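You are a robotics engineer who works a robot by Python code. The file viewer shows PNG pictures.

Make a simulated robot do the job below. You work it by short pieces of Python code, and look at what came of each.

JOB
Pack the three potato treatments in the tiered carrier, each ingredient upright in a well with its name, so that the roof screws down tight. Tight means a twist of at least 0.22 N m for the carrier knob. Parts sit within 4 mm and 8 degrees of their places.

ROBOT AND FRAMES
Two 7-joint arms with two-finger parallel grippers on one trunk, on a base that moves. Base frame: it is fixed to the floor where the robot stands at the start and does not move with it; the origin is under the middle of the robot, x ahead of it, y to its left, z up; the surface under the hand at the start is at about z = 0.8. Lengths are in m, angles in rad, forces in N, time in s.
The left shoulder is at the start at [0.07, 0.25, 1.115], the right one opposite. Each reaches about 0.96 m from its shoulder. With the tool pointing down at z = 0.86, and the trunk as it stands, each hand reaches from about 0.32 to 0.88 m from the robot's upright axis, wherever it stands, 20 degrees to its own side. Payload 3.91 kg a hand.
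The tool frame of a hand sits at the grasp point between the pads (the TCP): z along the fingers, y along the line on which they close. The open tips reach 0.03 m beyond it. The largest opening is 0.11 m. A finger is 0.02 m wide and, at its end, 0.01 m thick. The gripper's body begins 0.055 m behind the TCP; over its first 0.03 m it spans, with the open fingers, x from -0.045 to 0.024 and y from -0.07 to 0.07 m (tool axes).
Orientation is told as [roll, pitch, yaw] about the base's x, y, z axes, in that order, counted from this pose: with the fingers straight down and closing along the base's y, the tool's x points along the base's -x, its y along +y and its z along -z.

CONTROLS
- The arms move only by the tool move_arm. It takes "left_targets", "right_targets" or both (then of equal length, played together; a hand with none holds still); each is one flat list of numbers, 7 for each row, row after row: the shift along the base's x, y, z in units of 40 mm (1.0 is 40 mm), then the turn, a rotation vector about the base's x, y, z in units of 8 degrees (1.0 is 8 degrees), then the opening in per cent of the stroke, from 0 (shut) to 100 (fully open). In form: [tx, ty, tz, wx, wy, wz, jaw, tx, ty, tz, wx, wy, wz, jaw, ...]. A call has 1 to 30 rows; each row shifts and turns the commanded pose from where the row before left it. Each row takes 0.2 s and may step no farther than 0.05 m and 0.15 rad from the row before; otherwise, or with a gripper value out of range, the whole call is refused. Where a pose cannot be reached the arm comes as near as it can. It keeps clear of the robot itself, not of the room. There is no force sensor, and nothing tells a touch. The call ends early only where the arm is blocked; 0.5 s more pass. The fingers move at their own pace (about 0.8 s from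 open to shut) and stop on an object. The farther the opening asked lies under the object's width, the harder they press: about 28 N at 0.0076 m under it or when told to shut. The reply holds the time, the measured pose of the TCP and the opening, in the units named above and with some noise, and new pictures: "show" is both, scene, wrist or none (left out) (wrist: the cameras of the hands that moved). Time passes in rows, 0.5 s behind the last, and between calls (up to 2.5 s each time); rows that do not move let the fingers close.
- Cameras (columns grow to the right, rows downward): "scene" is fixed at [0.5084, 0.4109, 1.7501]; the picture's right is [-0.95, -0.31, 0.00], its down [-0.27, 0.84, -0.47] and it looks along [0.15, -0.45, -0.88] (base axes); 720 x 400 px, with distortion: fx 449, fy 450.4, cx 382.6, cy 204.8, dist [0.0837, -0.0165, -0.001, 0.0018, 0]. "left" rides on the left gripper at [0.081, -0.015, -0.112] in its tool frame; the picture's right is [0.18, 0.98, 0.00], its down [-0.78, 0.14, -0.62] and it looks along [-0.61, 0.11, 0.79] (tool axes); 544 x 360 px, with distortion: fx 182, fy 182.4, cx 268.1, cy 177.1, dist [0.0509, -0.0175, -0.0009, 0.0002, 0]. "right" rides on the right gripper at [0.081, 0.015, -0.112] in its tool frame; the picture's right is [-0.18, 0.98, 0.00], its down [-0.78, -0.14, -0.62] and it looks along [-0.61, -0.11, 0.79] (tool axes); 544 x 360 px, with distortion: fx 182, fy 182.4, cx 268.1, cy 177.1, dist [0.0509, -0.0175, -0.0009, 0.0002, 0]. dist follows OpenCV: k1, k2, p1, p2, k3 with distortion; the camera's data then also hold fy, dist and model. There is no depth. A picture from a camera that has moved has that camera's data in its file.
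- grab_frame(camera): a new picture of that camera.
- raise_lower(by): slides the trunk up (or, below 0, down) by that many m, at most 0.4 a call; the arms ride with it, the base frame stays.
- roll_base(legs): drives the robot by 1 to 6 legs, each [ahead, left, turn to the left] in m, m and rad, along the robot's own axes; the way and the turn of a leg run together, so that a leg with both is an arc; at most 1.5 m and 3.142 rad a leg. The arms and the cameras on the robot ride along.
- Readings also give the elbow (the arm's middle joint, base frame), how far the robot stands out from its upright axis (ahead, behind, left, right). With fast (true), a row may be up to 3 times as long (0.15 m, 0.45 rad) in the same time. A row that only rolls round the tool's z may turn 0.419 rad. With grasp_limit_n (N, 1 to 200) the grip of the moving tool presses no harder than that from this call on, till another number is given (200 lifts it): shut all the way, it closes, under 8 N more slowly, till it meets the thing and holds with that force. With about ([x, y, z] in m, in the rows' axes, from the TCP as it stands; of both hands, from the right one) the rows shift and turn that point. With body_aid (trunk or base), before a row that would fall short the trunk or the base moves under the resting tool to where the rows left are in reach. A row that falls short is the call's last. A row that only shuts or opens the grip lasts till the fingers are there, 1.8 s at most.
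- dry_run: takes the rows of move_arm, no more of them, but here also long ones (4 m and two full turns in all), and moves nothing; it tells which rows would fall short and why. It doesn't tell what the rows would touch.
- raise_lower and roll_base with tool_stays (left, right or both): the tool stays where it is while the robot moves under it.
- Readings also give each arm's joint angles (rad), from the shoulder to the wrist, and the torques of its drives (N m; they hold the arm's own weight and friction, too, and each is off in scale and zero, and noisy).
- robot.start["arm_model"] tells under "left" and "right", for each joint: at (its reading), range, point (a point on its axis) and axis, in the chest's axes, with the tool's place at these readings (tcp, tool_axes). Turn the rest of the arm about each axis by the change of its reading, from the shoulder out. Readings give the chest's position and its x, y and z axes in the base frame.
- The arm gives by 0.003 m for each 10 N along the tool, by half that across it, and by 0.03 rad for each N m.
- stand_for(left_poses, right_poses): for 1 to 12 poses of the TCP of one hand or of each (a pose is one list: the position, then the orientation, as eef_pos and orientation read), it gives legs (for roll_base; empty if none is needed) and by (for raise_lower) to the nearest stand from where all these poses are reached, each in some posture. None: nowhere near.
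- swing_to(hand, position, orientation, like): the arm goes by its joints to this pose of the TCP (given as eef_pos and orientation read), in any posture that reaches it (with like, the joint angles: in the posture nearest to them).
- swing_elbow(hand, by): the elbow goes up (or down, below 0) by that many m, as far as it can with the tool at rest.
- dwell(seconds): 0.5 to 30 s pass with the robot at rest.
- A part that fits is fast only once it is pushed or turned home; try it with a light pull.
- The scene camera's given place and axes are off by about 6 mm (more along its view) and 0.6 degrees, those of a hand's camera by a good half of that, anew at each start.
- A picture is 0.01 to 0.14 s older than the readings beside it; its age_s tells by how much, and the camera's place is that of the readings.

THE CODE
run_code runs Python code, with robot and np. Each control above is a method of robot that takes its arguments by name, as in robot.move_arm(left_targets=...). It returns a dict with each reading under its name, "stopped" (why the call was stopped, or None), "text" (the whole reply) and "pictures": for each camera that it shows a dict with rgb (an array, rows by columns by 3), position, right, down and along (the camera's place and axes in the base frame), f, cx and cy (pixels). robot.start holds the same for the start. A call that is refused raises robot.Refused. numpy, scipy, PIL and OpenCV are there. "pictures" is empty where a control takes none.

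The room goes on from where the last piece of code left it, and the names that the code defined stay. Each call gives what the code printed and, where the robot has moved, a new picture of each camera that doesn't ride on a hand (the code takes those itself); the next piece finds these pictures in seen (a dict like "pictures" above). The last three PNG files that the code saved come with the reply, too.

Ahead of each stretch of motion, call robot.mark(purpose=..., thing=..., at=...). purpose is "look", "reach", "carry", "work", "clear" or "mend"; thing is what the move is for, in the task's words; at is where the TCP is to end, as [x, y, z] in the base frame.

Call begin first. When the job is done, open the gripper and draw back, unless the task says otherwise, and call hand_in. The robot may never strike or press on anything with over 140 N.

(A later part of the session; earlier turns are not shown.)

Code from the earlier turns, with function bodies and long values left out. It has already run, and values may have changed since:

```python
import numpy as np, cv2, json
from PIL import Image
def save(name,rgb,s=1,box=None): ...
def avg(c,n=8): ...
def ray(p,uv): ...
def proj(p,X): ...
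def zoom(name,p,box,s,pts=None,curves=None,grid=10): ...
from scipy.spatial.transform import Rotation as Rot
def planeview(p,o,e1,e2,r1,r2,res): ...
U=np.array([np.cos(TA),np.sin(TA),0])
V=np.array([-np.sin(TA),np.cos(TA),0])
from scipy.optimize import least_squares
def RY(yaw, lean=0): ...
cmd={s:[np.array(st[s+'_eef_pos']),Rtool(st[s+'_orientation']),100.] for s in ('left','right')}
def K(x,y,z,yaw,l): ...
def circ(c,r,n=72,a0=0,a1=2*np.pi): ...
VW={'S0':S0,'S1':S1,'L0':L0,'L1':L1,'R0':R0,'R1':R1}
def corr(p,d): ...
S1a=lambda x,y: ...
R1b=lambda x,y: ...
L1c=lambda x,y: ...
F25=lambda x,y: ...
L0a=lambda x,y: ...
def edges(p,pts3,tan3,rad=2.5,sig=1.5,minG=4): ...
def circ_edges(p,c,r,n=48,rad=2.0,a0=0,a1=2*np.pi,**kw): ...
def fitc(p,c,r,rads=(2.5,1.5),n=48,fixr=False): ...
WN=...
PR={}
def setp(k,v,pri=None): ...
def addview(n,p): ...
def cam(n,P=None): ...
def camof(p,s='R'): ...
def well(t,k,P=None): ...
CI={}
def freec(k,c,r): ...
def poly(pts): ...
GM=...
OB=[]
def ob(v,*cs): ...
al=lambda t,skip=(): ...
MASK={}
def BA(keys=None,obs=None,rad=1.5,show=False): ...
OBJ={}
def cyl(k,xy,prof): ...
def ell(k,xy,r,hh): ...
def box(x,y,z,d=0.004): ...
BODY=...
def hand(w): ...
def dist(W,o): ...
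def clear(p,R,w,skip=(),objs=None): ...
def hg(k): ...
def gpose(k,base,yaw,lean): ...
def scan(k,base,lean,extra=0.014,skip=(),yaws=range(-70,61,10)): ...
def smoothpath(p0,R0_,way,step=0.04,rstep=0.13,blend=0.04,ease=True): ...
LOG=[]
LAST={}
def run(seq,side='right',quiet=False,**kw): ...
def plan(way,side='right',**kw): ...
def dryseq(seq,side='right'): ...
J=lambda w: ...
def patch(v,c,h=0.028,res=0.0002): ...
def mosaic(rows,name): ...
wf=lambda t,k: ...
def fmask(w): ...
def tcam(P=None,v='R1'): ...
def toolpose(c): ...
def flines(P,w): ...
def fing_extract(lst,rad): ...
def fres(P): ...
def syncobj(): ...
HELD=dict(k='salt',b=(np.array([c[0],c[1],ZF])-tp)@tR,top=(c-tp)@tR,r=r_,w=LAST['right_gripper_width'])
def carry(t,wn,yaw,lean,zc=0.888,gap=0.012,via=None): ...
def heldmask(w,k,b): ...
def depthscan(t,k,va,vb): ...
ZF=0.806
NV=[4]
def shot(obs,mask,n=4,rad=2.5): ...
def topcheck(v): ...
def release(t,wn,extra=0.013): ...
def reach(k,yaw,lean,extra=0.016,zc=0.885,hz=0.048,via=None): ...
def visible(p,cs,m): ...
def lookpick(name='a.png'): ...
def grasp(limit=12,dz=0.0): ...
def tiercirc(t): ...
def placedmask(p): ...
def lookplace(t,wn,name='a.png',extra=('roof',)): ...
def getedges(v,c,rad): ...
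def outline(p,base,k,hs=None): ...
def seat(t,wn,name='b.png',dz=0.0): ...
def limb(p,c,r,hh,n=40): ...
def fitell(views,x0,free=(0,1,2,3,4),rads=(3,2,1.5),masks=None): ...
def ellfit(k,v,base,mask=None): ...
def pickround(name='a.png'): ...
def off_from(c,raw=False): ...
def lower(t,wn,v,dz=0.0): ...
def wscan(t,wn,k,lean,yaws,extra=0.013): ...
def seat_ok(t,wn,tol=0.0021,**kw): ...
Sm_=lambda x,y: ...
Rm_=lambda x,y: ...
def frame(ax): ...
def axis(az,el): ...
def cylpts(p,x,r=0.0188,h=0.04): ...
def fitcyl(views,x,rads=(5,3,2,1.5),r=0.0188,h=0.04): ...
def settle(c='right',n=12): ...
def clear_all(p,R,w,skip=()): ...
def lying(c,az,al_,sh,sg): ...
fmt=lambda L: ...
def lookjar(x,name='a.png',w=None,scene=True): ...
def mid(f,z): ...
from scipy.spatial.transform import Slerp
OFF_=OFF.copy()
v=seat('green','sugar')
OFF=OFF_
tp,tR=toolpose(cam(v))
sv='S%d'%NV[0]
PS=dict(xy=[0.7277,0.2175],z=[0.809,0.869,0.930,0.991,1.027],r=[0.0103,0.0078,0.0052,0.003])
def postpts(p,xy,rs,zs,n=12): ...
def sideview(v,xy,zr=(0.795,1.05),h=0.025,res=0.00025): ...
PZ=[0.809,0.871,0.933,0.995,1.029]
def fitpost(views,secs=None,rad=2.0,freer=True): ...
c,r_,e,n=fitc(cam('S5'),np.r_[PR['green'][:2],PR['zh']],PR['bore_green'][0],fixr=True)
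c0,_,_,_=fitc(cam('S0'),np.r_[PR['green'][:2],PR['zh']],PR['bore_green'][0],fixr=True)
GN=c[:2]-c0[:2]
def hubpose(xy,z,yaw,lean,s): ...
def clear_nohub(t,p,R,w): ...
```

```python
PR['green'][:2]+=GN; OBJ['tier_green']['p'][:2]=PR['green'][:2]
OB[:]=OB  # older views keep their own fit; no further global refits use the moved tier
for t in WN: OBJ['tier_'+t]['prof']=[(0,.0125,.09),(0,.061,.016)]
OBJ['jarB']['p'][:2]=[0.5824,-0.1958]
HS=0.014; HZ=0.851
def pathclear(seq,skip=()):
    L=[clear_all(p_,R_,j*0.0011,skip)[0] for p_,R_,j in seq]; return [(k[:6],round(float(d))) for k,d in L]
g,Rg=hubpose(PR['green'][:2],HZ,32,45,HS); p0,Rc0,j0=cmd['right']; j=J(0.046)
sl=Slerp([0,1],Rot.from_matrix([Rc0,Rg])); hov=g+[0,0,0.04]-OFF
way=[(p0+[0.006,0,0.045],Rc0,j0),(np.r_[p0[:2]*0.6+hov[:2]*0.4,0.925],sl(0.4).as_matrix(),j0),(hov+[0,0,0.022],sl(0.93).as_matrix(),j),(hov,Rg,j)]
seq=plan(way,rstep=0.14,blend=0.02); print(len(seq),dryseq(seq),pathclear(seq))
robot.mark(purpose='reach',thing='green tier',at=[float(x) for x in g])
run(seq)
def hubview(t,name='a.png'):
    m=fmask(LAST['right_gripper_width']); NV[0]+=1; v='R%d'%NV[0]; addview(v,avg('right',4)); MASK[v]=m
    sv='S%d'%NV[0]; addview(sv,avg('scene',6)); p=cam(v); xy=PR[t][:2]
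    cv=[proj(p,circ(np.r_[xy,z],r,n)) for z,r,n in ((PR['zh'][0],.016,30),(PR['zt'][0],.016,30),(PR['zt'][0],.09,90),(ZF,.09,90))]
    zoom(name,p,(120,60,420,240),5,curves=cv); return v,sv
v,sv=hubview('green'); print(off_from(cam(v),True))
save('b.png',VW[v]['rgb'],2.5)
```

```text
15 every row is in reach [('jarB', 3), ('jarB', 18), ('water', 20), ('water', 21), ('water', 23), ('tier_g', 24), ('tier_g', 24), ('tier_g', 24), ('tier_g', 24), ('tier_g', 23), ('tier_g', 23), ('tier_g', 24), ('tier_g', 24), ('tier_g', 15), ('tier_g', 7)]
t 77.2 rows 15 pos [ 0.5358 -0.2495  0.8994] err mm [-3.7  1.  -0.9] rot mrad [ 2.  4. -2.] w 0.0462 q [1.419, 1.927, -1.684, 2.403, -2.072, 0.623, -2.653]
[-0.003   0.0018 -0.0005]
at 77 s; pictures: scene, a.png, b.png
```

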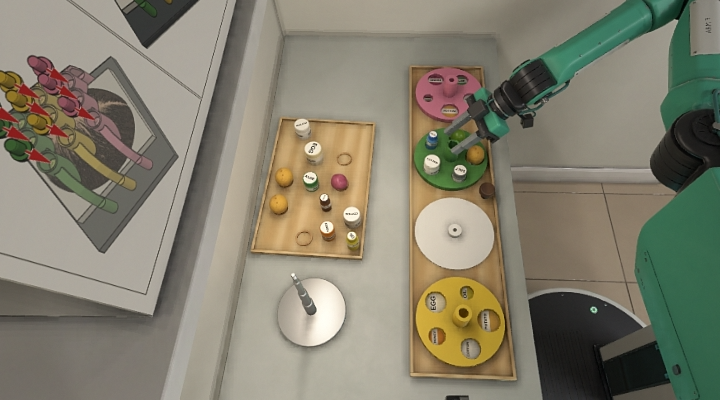

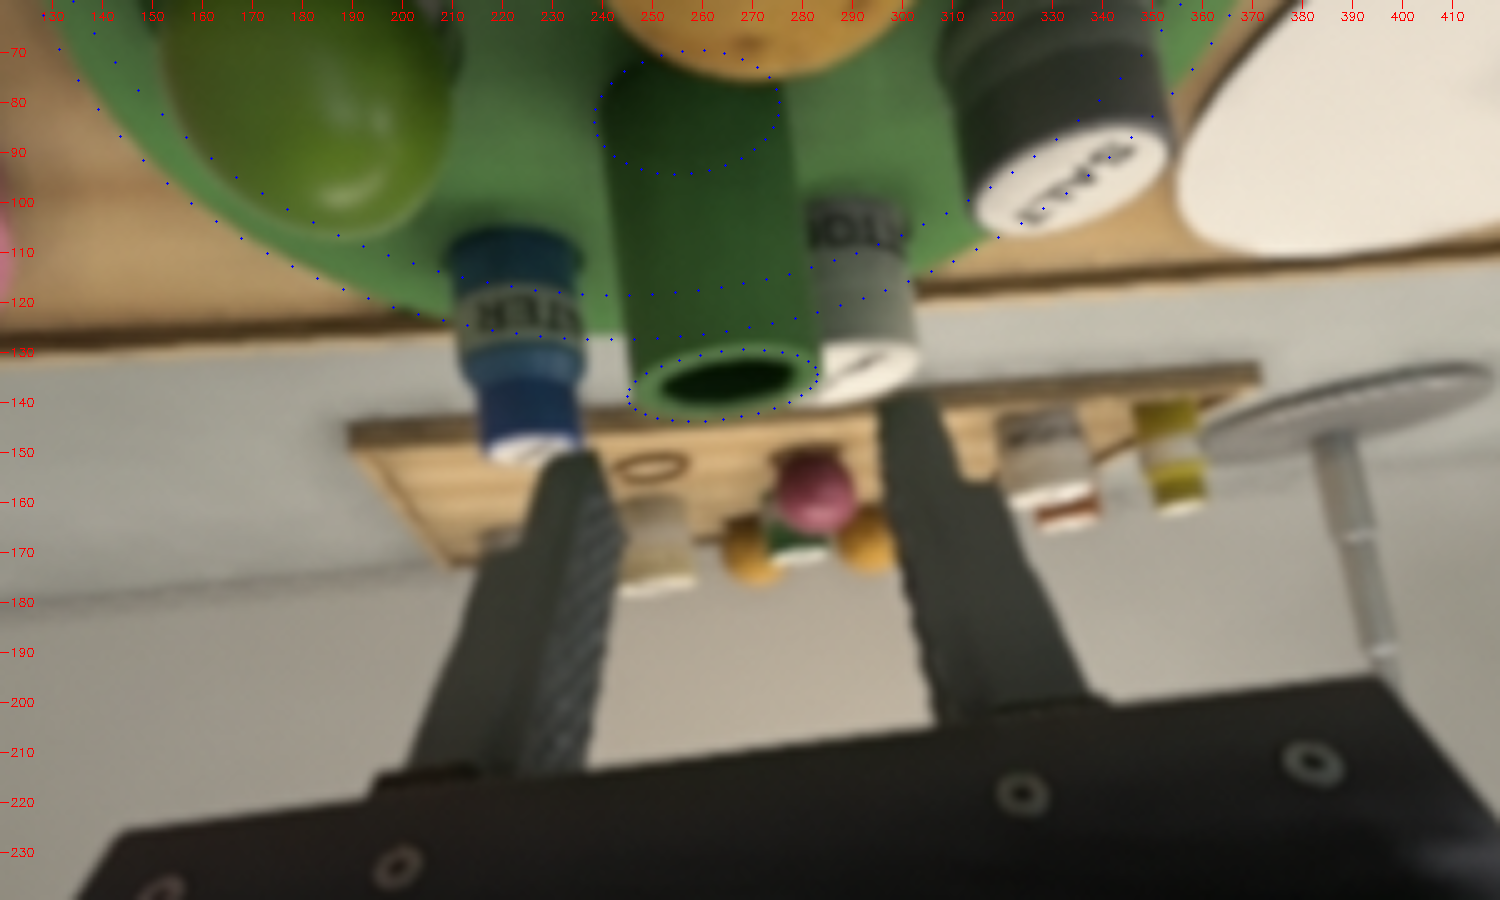

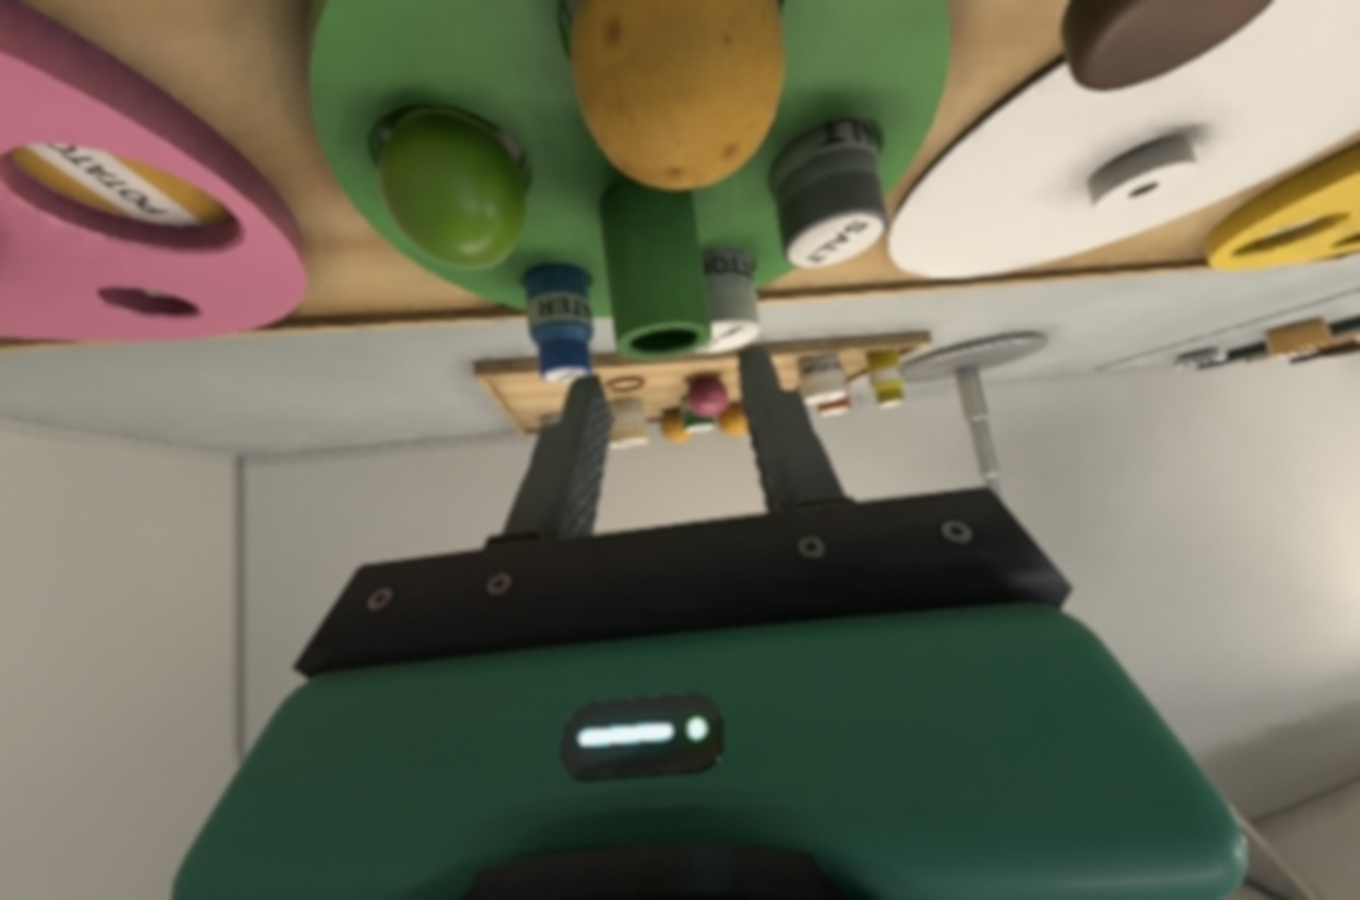

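```python
p=cam(v)
def onwall(p,uv,u0=0.925):
    d=ray(p,uv)[0]; o=p['position']; X=o+d*(u0-o@U)/(d@U); return np.array([X@U,X@V,X[2]])
for uv in [(1200,768),(1300,708),(1358,680),(1358,790),(1250,830),(240,750),(175,860),(1190,720)]: print(uv,onwall(p,F25(*uv)))
off=0.5*off_from(p,True)+0.5*np.array([-0.002,0.0015,0.0])
p0=cmd['right'][0]; d=g-off-p0
run([(p0+d*[1,1,.25],Rg,j),(p0+d*[1,1,.6],Rg,j),(p0+d*[1,1,.88],Rg,j),(p0+d,Rg,j),(p0+d,Rg,0)],grasp_limit_n=200)
v,sv=hubview('green'); p=cam(v); print(off_from(p,True))
ps=cam(sv); zoom('b.png',ps,(410,110,500,195),11,curves=[proj(ps,circ(*CI[c](PR),n)) for c,n in (('rim_green',90),('bore_green',20))])
```

```text
(1200, 768) [0.925  0.3743 1.3786]
(1300, 708) [0.925  0.5795 1.3386]
(1358, 680) [0.925  0.7133 1.3256]
(1358, 790) [0.925  0.6686 1.4834]
(1250, 830) [0.925  0.4367 1.4768]
(240, 750) [ 0.925  -0.8315  1.1207]
(175, 860) [ 0.925  -0.8939  1.2172]
(1190, 720) [0.925  0.3772 1.3147]
t 79.5 rows 5 pos [ 0.5379 -0.2473  0.8608] err mm [-2.5  3.  -0.3] rot mrad [ 0.  4. -4.] w 0.0325 q [1.412, 1.874, -1.843, 2.361, -2.304, 0.532, -2.508]
[-0.0031  0.0029 -0.0009]
at 80 s; pictures: scene, a.png, b.png
```

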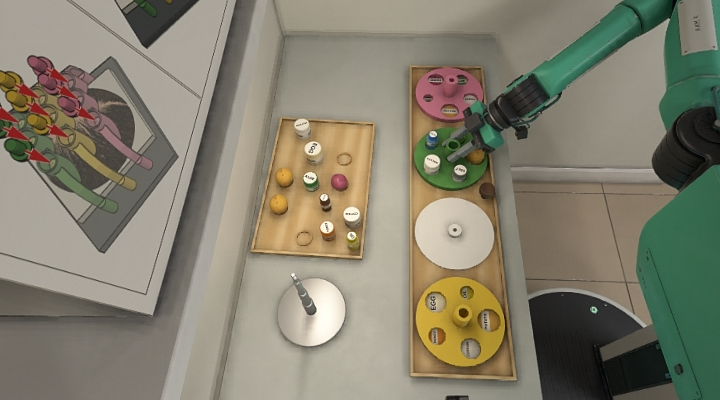

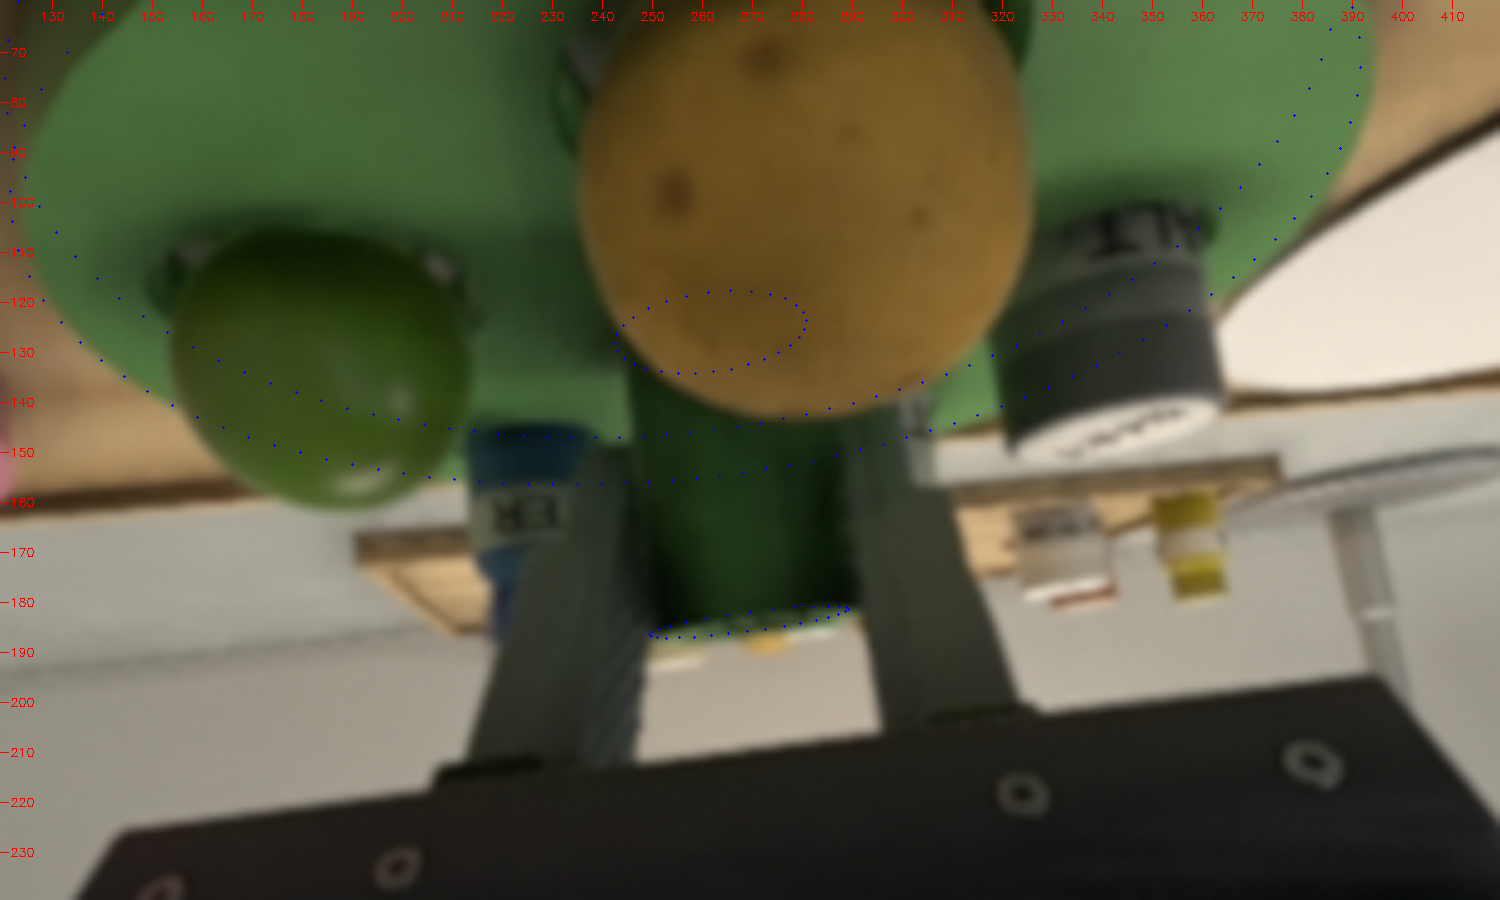

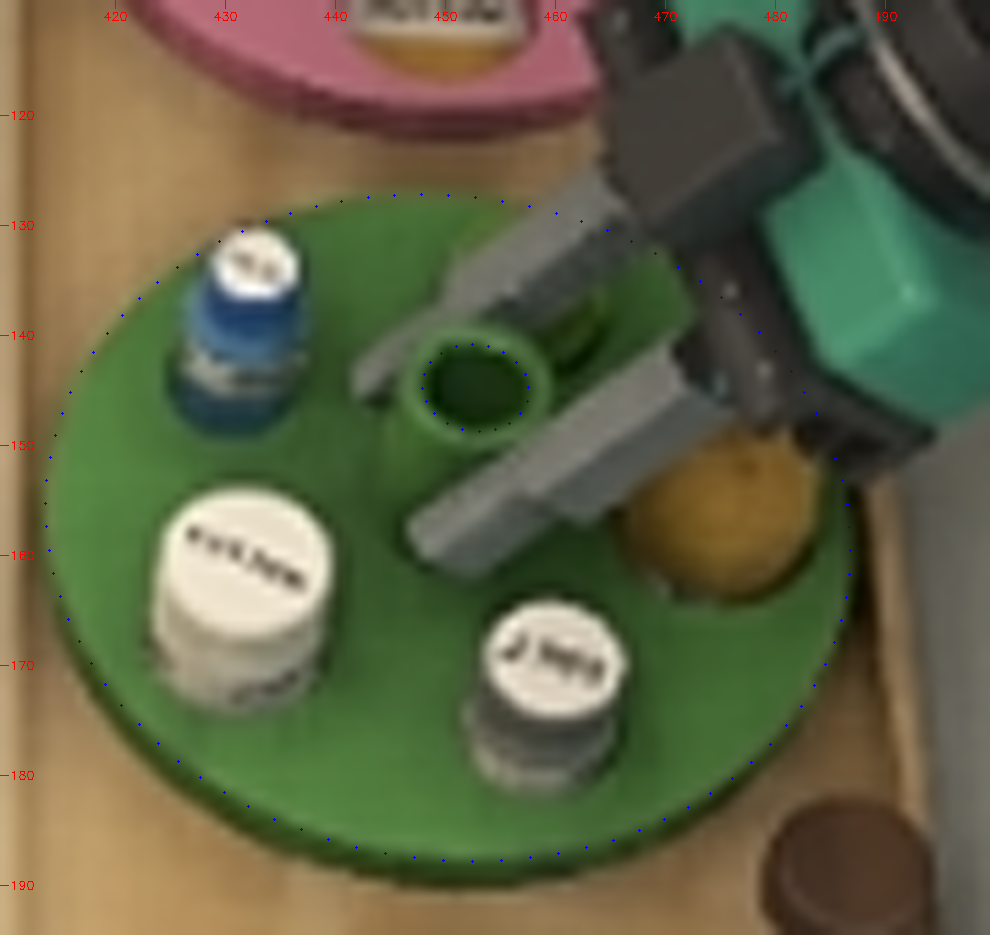

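```python
def borefit(sv,z,r,guess):
    c,r_,e,n=fitc(cam(sv),np.r_[guess[:2],z],r,rads=(2,1.2),fixr=False); return c,r_,e
def tierheld(t,v,sv):
    tp,tR=toolpose(cam(v)); tp=0.5*(tp+LOG[-1][3])
    c,r_,e=borefit(sv,PR['zh'][0],PR['bore_'+t][0],PR[t]); b=(np.r_[c[:2],ZF]-tp)@cmd['right'][1]; print('bore',c,r_,e,'bottom in tool',b); b[1]=0
    HELD.clear(); HELD.update(k='tier_'+t,t=t,b=b,w=LAST['right_gripper_width'],ref=VW[v]['rgb'].copy(),R=cmd['right'][1].copy())
def inhand(name='a.png',box=(120,20,420,215)):
    p=avg('right',3); A=HELD['ref']; B=p['rgb']
    x0,y0,x1,y1=box; g_=lambda im:cv2.cvtColor(im,cv2.COLOR_RGB2GRAY).astype(np.float32)
    out=[]
    for (a,b,c,d) in HELD.get('wins',[(240,60,330,140),(150,90,220,150),(310,95,365,150)]):
        T=g_(A)[b:d,a:c]; I=g_(B)[b-12:d+12,a-12:c+12]; m=cv2.matchTemplate(I,T,cv2.TM_CCOEFF_NORMED); iy,ix=np.unravel_index(m.argmax(),m.shape); out.append((int(ix-12),int(iy-12),round(float(m.max()),2)))
    print('shift in hand px',out)
    im=np.hstack([A[y0:y1,x0:x1],B[y0:y1,x0:x1]]); save(name,im,2.6); return p
tierheld('green',v,sv)
p0,Rc0,_=cmd['right']
robot.mark(purpose='carry',thing='green tier',at=[0.719,0.213,0.864])
run([(p0+[0,0,z],Rc0,0) for z in (0.004,0.012,0.022)])
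p=inhand(); print(LOG[-2][7],LOG[-1][7])
```

```text
bore [ 0.5462 -0.2436  0.867 ] 0.011443448445579912 0.22285604207174065 bottom in tool [ 0.032  -0.0014  0.0451]
t 80.5 rows 3 pos [ 0.5389 -0.2476  0.8824] err mm [-1.5  2.7 -0.7] rot mrad [ 3. -1. -4.] w 0.0321 q [1.4, 1.899, -1.763, 2.384, -2.211, 0.564, -2.564]
shift in hand px [(0, 0, 0.99), (0, 0, 0.98), (0, 0, 0.96)]
[1.05, 1.07, 5.23, 1.22, -0.36, -0.4, 0.05] [3.16, 0.35, 5.76, 1.76, -0.44, -1.07, 0.16]
at 81 s; pictures: scene, a.png
```

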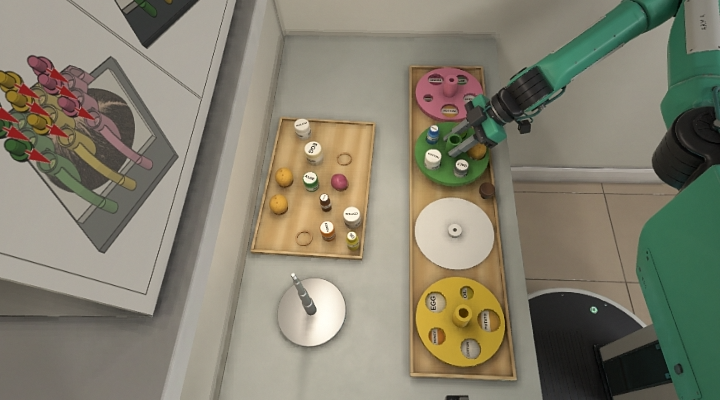

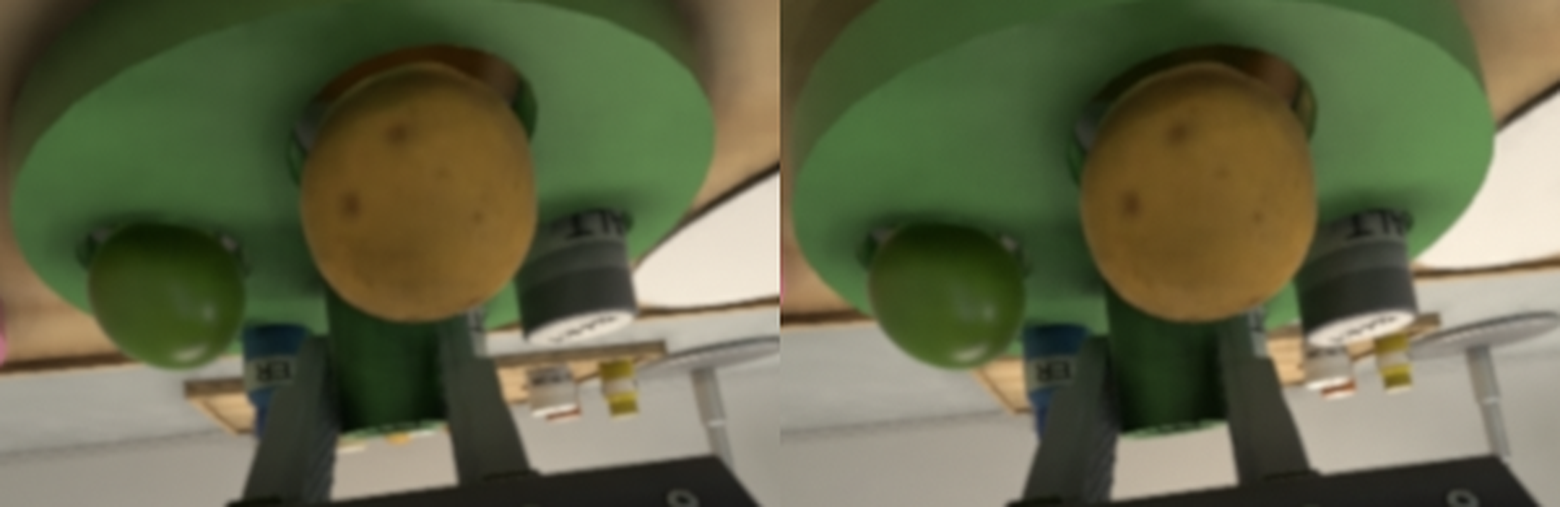

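```python
def gentle(way,step=0.032,rstep=0.1,blend=0.05,ramp=3):
    dense=plan(way,step=0.001,rstep=0.001*rstep/step,blend=blend,ease=False); T=len(dense)*0.001/step
    N=int(np.ceil(T+ramp)); v=np.minimum(1,np.minimum((np.arange(N)+0.7)/ramp,(N-np.arange(N)-0.4)/ramp)); c=np.cumsum(v)/v.sum()
    return [dense[min(len(dense)-1,int(round(x*len(dense)))-1)] for x in c]
def to_post(yaw,zb=1.041,first=None):
    Rp=RY(yaw,45); p0,Rc0,_=cmd['right']; b=HELD['b']; B0=p0+Rc0@b; Pp=np.r_[PR['post'],zb]
    dirn=(Pp-B0)*[1,1,0]; D=np.linalg.norm(dirn); dirn/=D
    sl=Slerp([0,1],Rot.from_matrix([Rc0,Rp]))
    pts=(first or [(B0+[0,0,0.04]+0.01*dirn,0.0)])+[(Pp-0.15*dirn+[0,0,0.012],0.8),(Pp+[0,0,0.0],1.0)]
    way=[(B-sl(f).as_matrix()@b-OFF*f,sl(f).as_matrix(),0) for B,f in pts]
    seq=gentle(way)
    cl=[]
    for p_,R_,_ in seq:
        B=p_+R_@b; W=np.vstack([circ(B,r,60) for r in (0.09,0.075,0.06,0.045,0.03,0.015)])
        cl.append(min((round(dist(W,o)*1000),k[:6]) for k,o in OBJ.items() if k!=HELD['k'] and not (o.get('placed') and o['placed'][0]==HELD['t'])))
    print(len(seq),dryseq(seq),cl); return seq
OFF=np.array([-0.002,0.002,-0.0005])
seq=to_post(32)
run(seq)
p=inhand(); NV[0]+=1; v='R%d'%NV[0]; addview(v,p); sv='S%d'%NV[0]; addview(sv,avg('scene',6)); lv='L%d'%NV[0]; addview(lv,avg('left',4))
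save('b.png',p['rgb'],2.5)
tp,tR=toolpose(cam(v)); B=tp+tR@HELD['b']; print('bottom',B,'reading',LOG[-1][3]+LOG[-1][4]@HELD['b'],PR['post'])
ps=cam(sv); zoom('c.png',ps,(225,205,360,335),7,curves=[proj(ps,circ(B+[0,0,0.061],.0115,20)),proj(ps,circ(B+[0,0,0.0125],.09,90))])
```

```text
21 every row is in reach [(22, 'knob'), (26, 'knob'), (42, 'knob'), (57, 'knob'), (73, 'knob'), (91, 'knob'), (107, 'cotton'), (110, 'cotton'), (115, 'oil'), (122, 'oil'), (136, 'oil'), (134, 'post'), (107, 'post'), (79, 'post'), (53, 'post'), (28, 'post'), (19, 'post'), (17, 'post'), (14, 'post'), (14, 'post'), (15, 'post')]
t 85.1 rows 21 pos [0.7188 0.2134 1.0953] err mm [-2.6  2.2 -0.7] rot mrad [ 0. -2. -3.] w 0.0 q [1.7, 0.506, -1.44, 1.599, -2.079, 1.271, -2.196]
shift in hand px [(9, -12, 0.05), (12, 12, 0.27), (1, 12, 0.25)]
bottom [0.7278 0.2165 1.041 ] reading [0.7267 0.2183 1.0408] [0.7273 0.218 ]
at 85 s; pictures: scene, a.png, b.png, c.png
```

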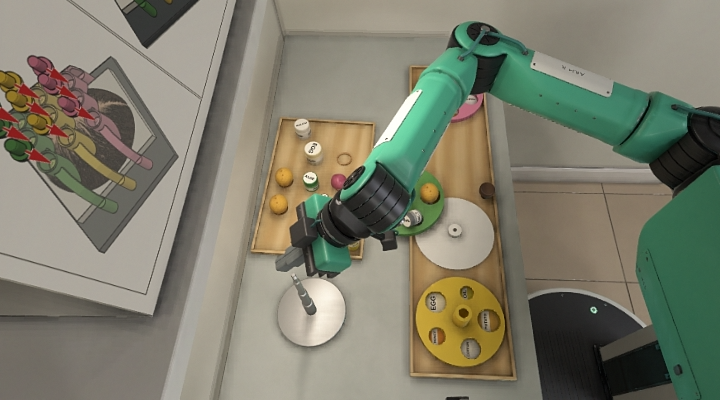

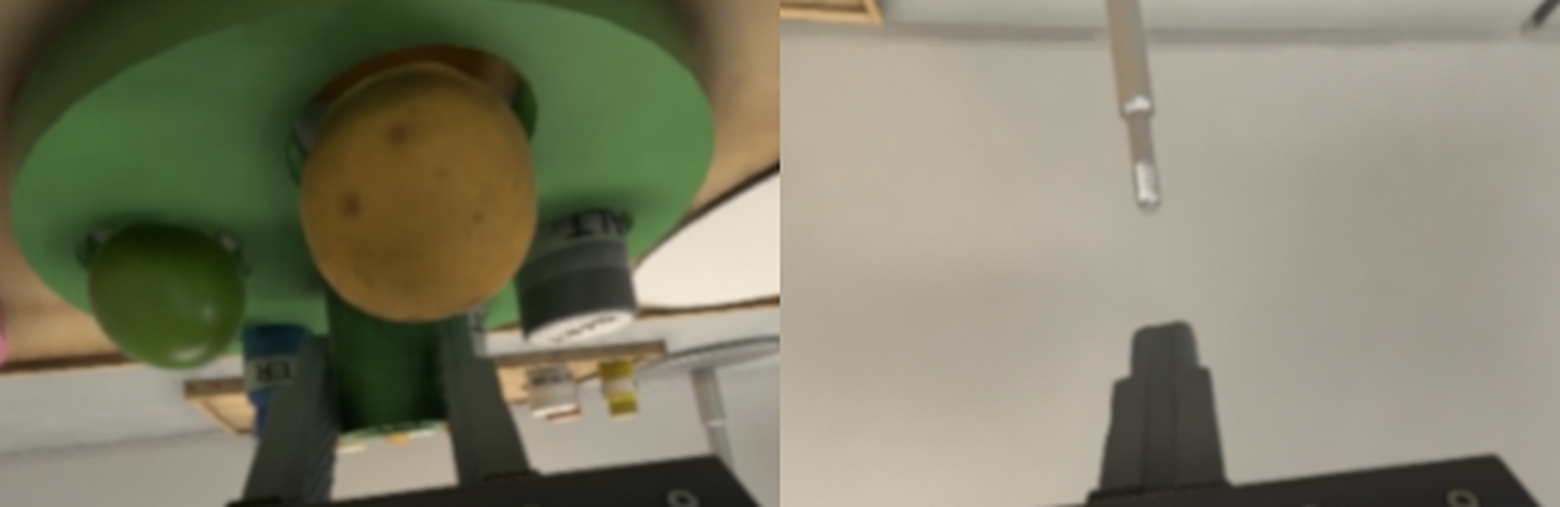

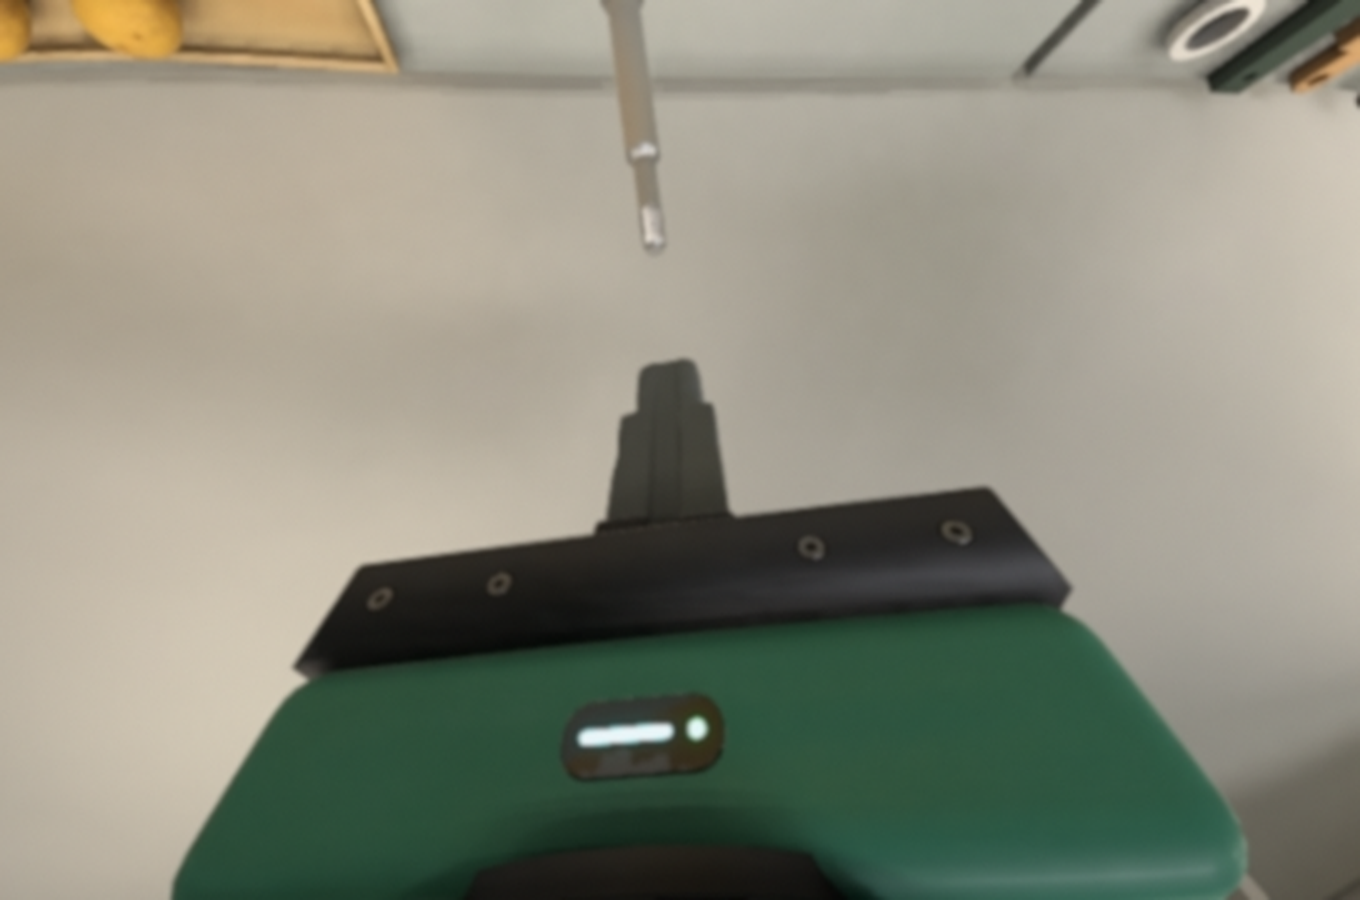

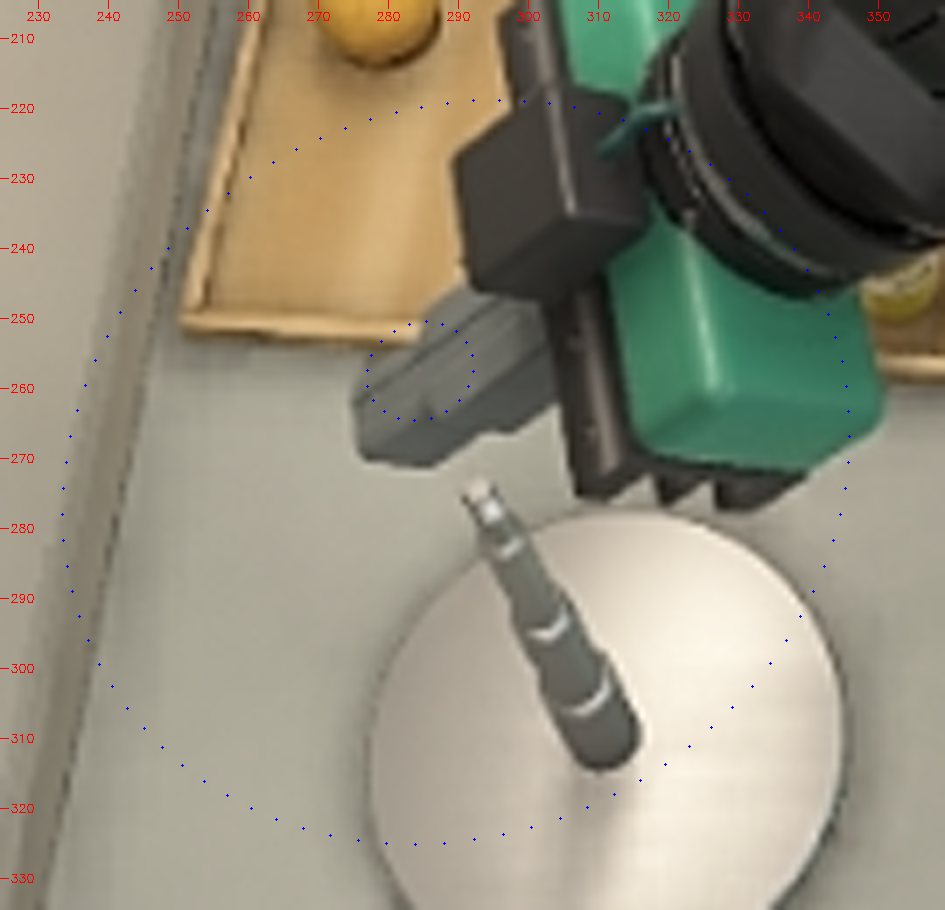

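```python
print(LAST['text'])
Sm=avg('scene',8); Lm=avg('left',6)
zoom('a.png',Sm,(340,120,520,290),7)
zoom('b.png',Lm,(0,0,200,200),6)
save('c.png',Sm['rgb'],2.2)
```

```text
time: 85.1
left_eef_pos: [0.4157, 0.3986, 1.1142]
left_orientation: [0.001, 0.003, 0.349]
left_gripper_width: 0.1099
left_joint angles: [1.669, 0.728, -1.159, 1.869, 1.794, -1.998, 1.206]
left_joint torques: [23.3, 0.71, 7.55, -3.62, -0.05, -0.01, 0.01]
left_elbow: [0.1807, 0.6398, 1.147]
right_eef_pos: [0.7188, 0.2134, 1.0953]
right_orientation: [-0.001, -0.787, 0.556]
right_gripper_width: 0.0
right_joint angles: [1.7, 0.506, -1.44, 1.599, -2.079, 1.271, -2.196]
right_joint torques: [25.9, -3.16, 7.08, -1.09, -0.69, -0.66, 0.11]
right_elbow: [0.5393, -0.2189, 1.1599]
right joints allow a turn about the tool's z of: [5.76, -0.873]
trunk travel left (down, up): [-0.543, 0.397]
robot x, y, heading: [0.0008, 0.0405, 0.348]
stands out: [0.771, 0.29, 0.584, 0.501]
chest position: [-0.0019, 0.0378, 1.1106]
chest axes: [[0.9394, 0.3428, -0.0043], [-0.3428, 0.9394, -0.0003], [0.004, 0.0018, 1.0]]
at 85 s; pictures: a.png, b.png, c.png
```

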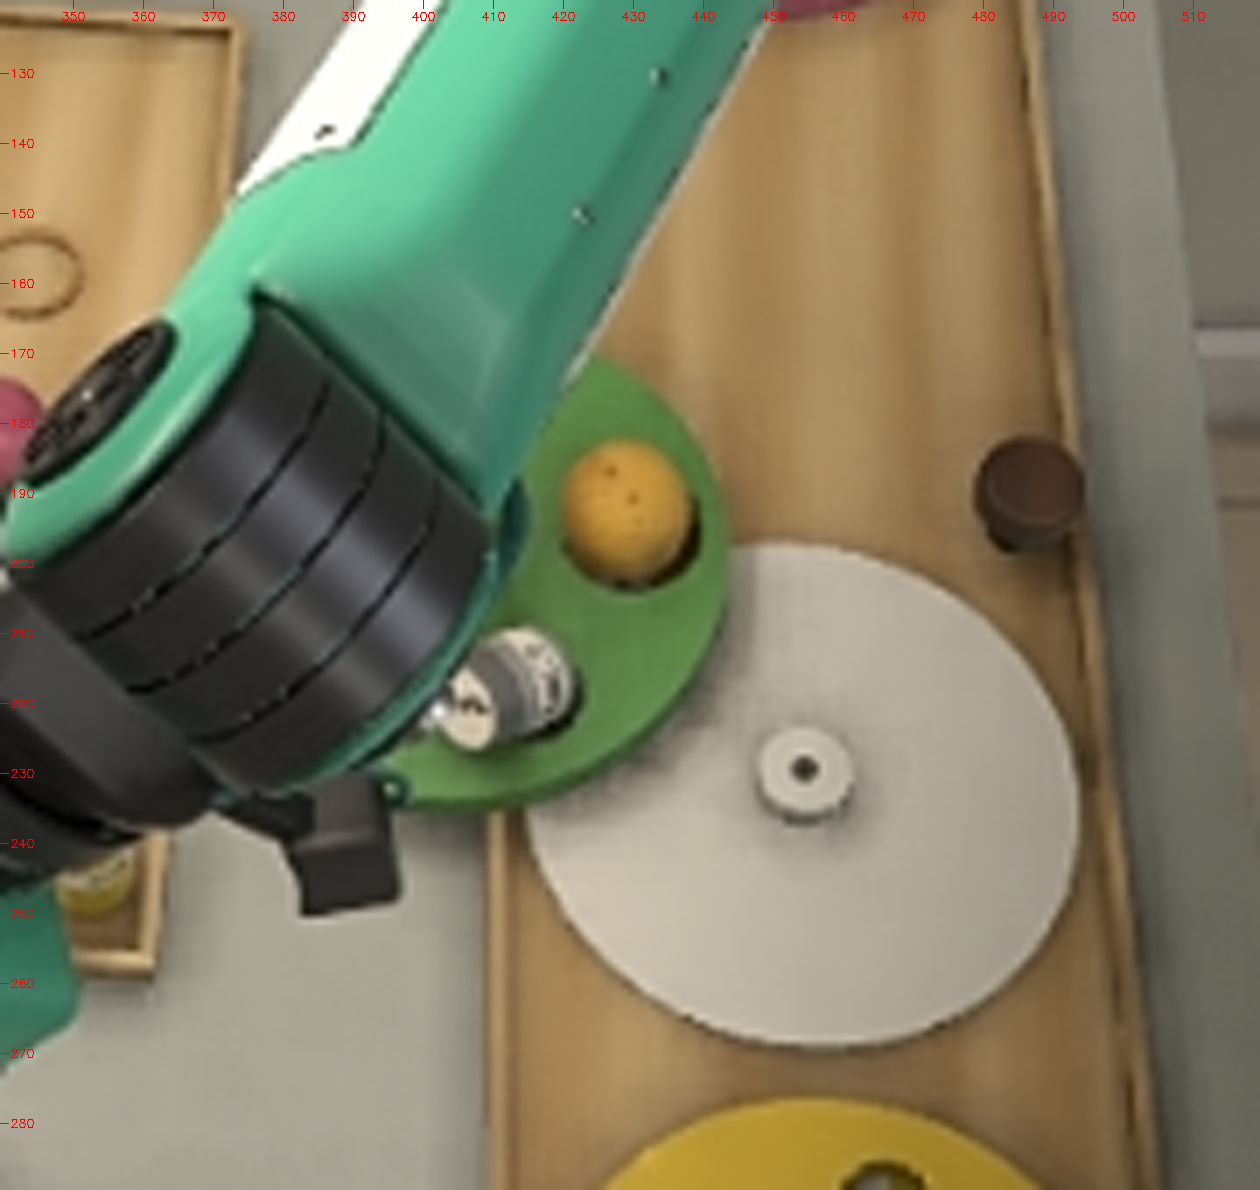

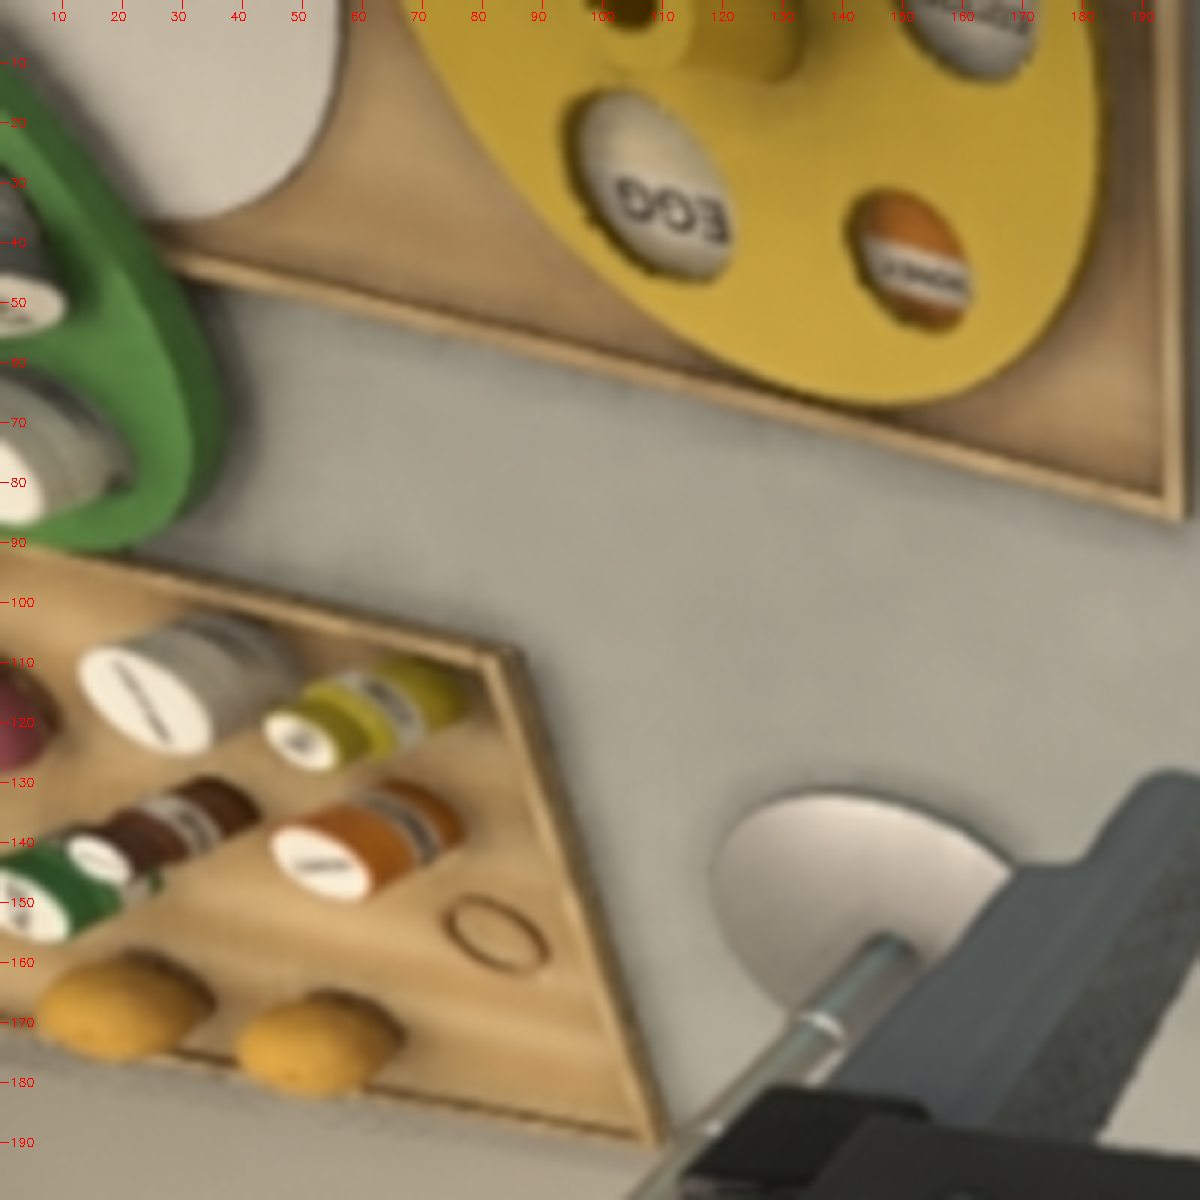

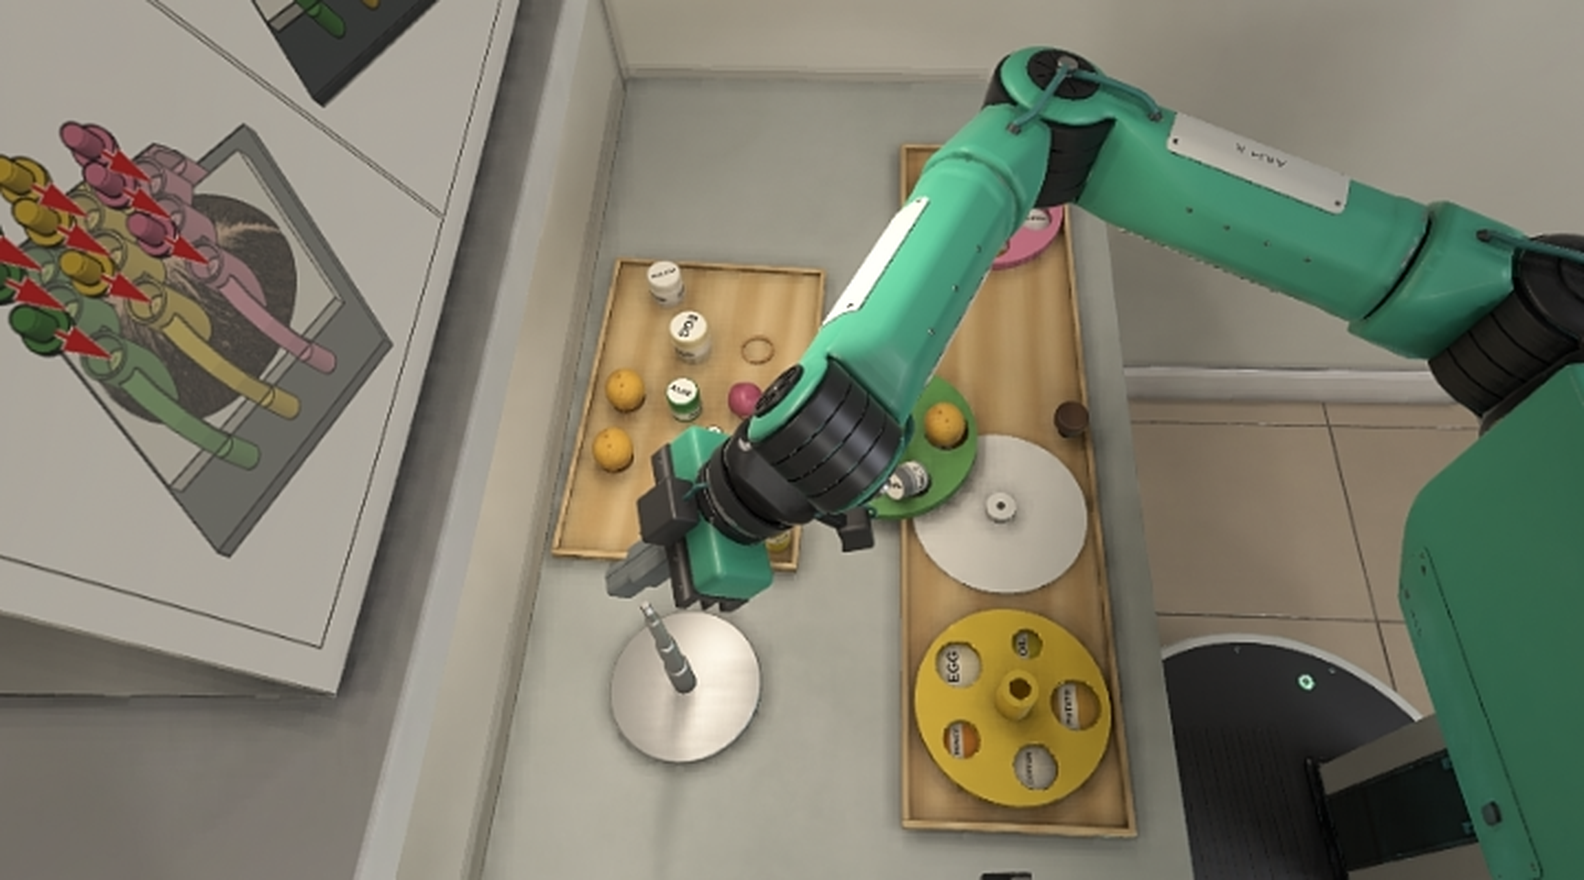

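```python
print(set(j for _,_,j in seq))
VPOST=v; MASK[v]=fmask(0.0); p=cam(v)
for uv in [(1220,790),(1358,740),(1358,890),(1240,870)]: print(uv,onwall(p,F25(*uv)))
p0,Rc0,_=cmd['right']; Rv=RY(15,0); tgt=np.array([0.585,-0.095,0.965])
sl=Slerp([0,1],Rot.from_matrix([Rc0,Rv]))
seq=plan([(p0+[-0.04,-0.08,0.0],sl(0.2).as_matrix(),J(0.05)),(tgt,Rv,J(0.05))],blend=0.05)
print(len(seq),dryseq(seq),pathclear(seq,('tier_green',)))
robot.mark(purpose='mend',thing='dropped green tier',at=[float(x) for x in tgt])
run(seq)
NV[0]+=1; v='R%d'%NV[0]; addview(v,avg('right',5)); MASK[v]=fmask(0.05); sv='S%d'%NV[0]; addview(sv,avg('scene',8))
zoom('a.png',VW[v],(130,0,410,220),5.5); zoom('b.png',VW[sv],(340,140,470,250),10)
```

```text
{0}
(1220, 790) [0.925  0.3833 1.3658]
(1358, 740) [0.925  0.5277 1.3648]
(1358, 890) [0.925  0.5131 1.482 ]
(1240, 870) [0.925  0.3867 1.4213]
11 every row is in reach [('post', 40), ('post', 54), ('post', 72), ('post', 97), ('post', 126), ('oil', 156), ('oil', 148), ('oil', 141), ('jarB', 142), ('jarB', 108), ('jarB', 96)]
t 87.7 rows 11 pos [ 0.5838 -0.0934  0.9644] err mm [-1.2  1.6 -0.6] rot mrad [ 3. -0.  3.] w 0.0505 q [1.59, 1.119, -1.464, 2.025, -1.511, 1.676, -2.149]
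at 88 s; pictures: scene, a.png, b.png
```

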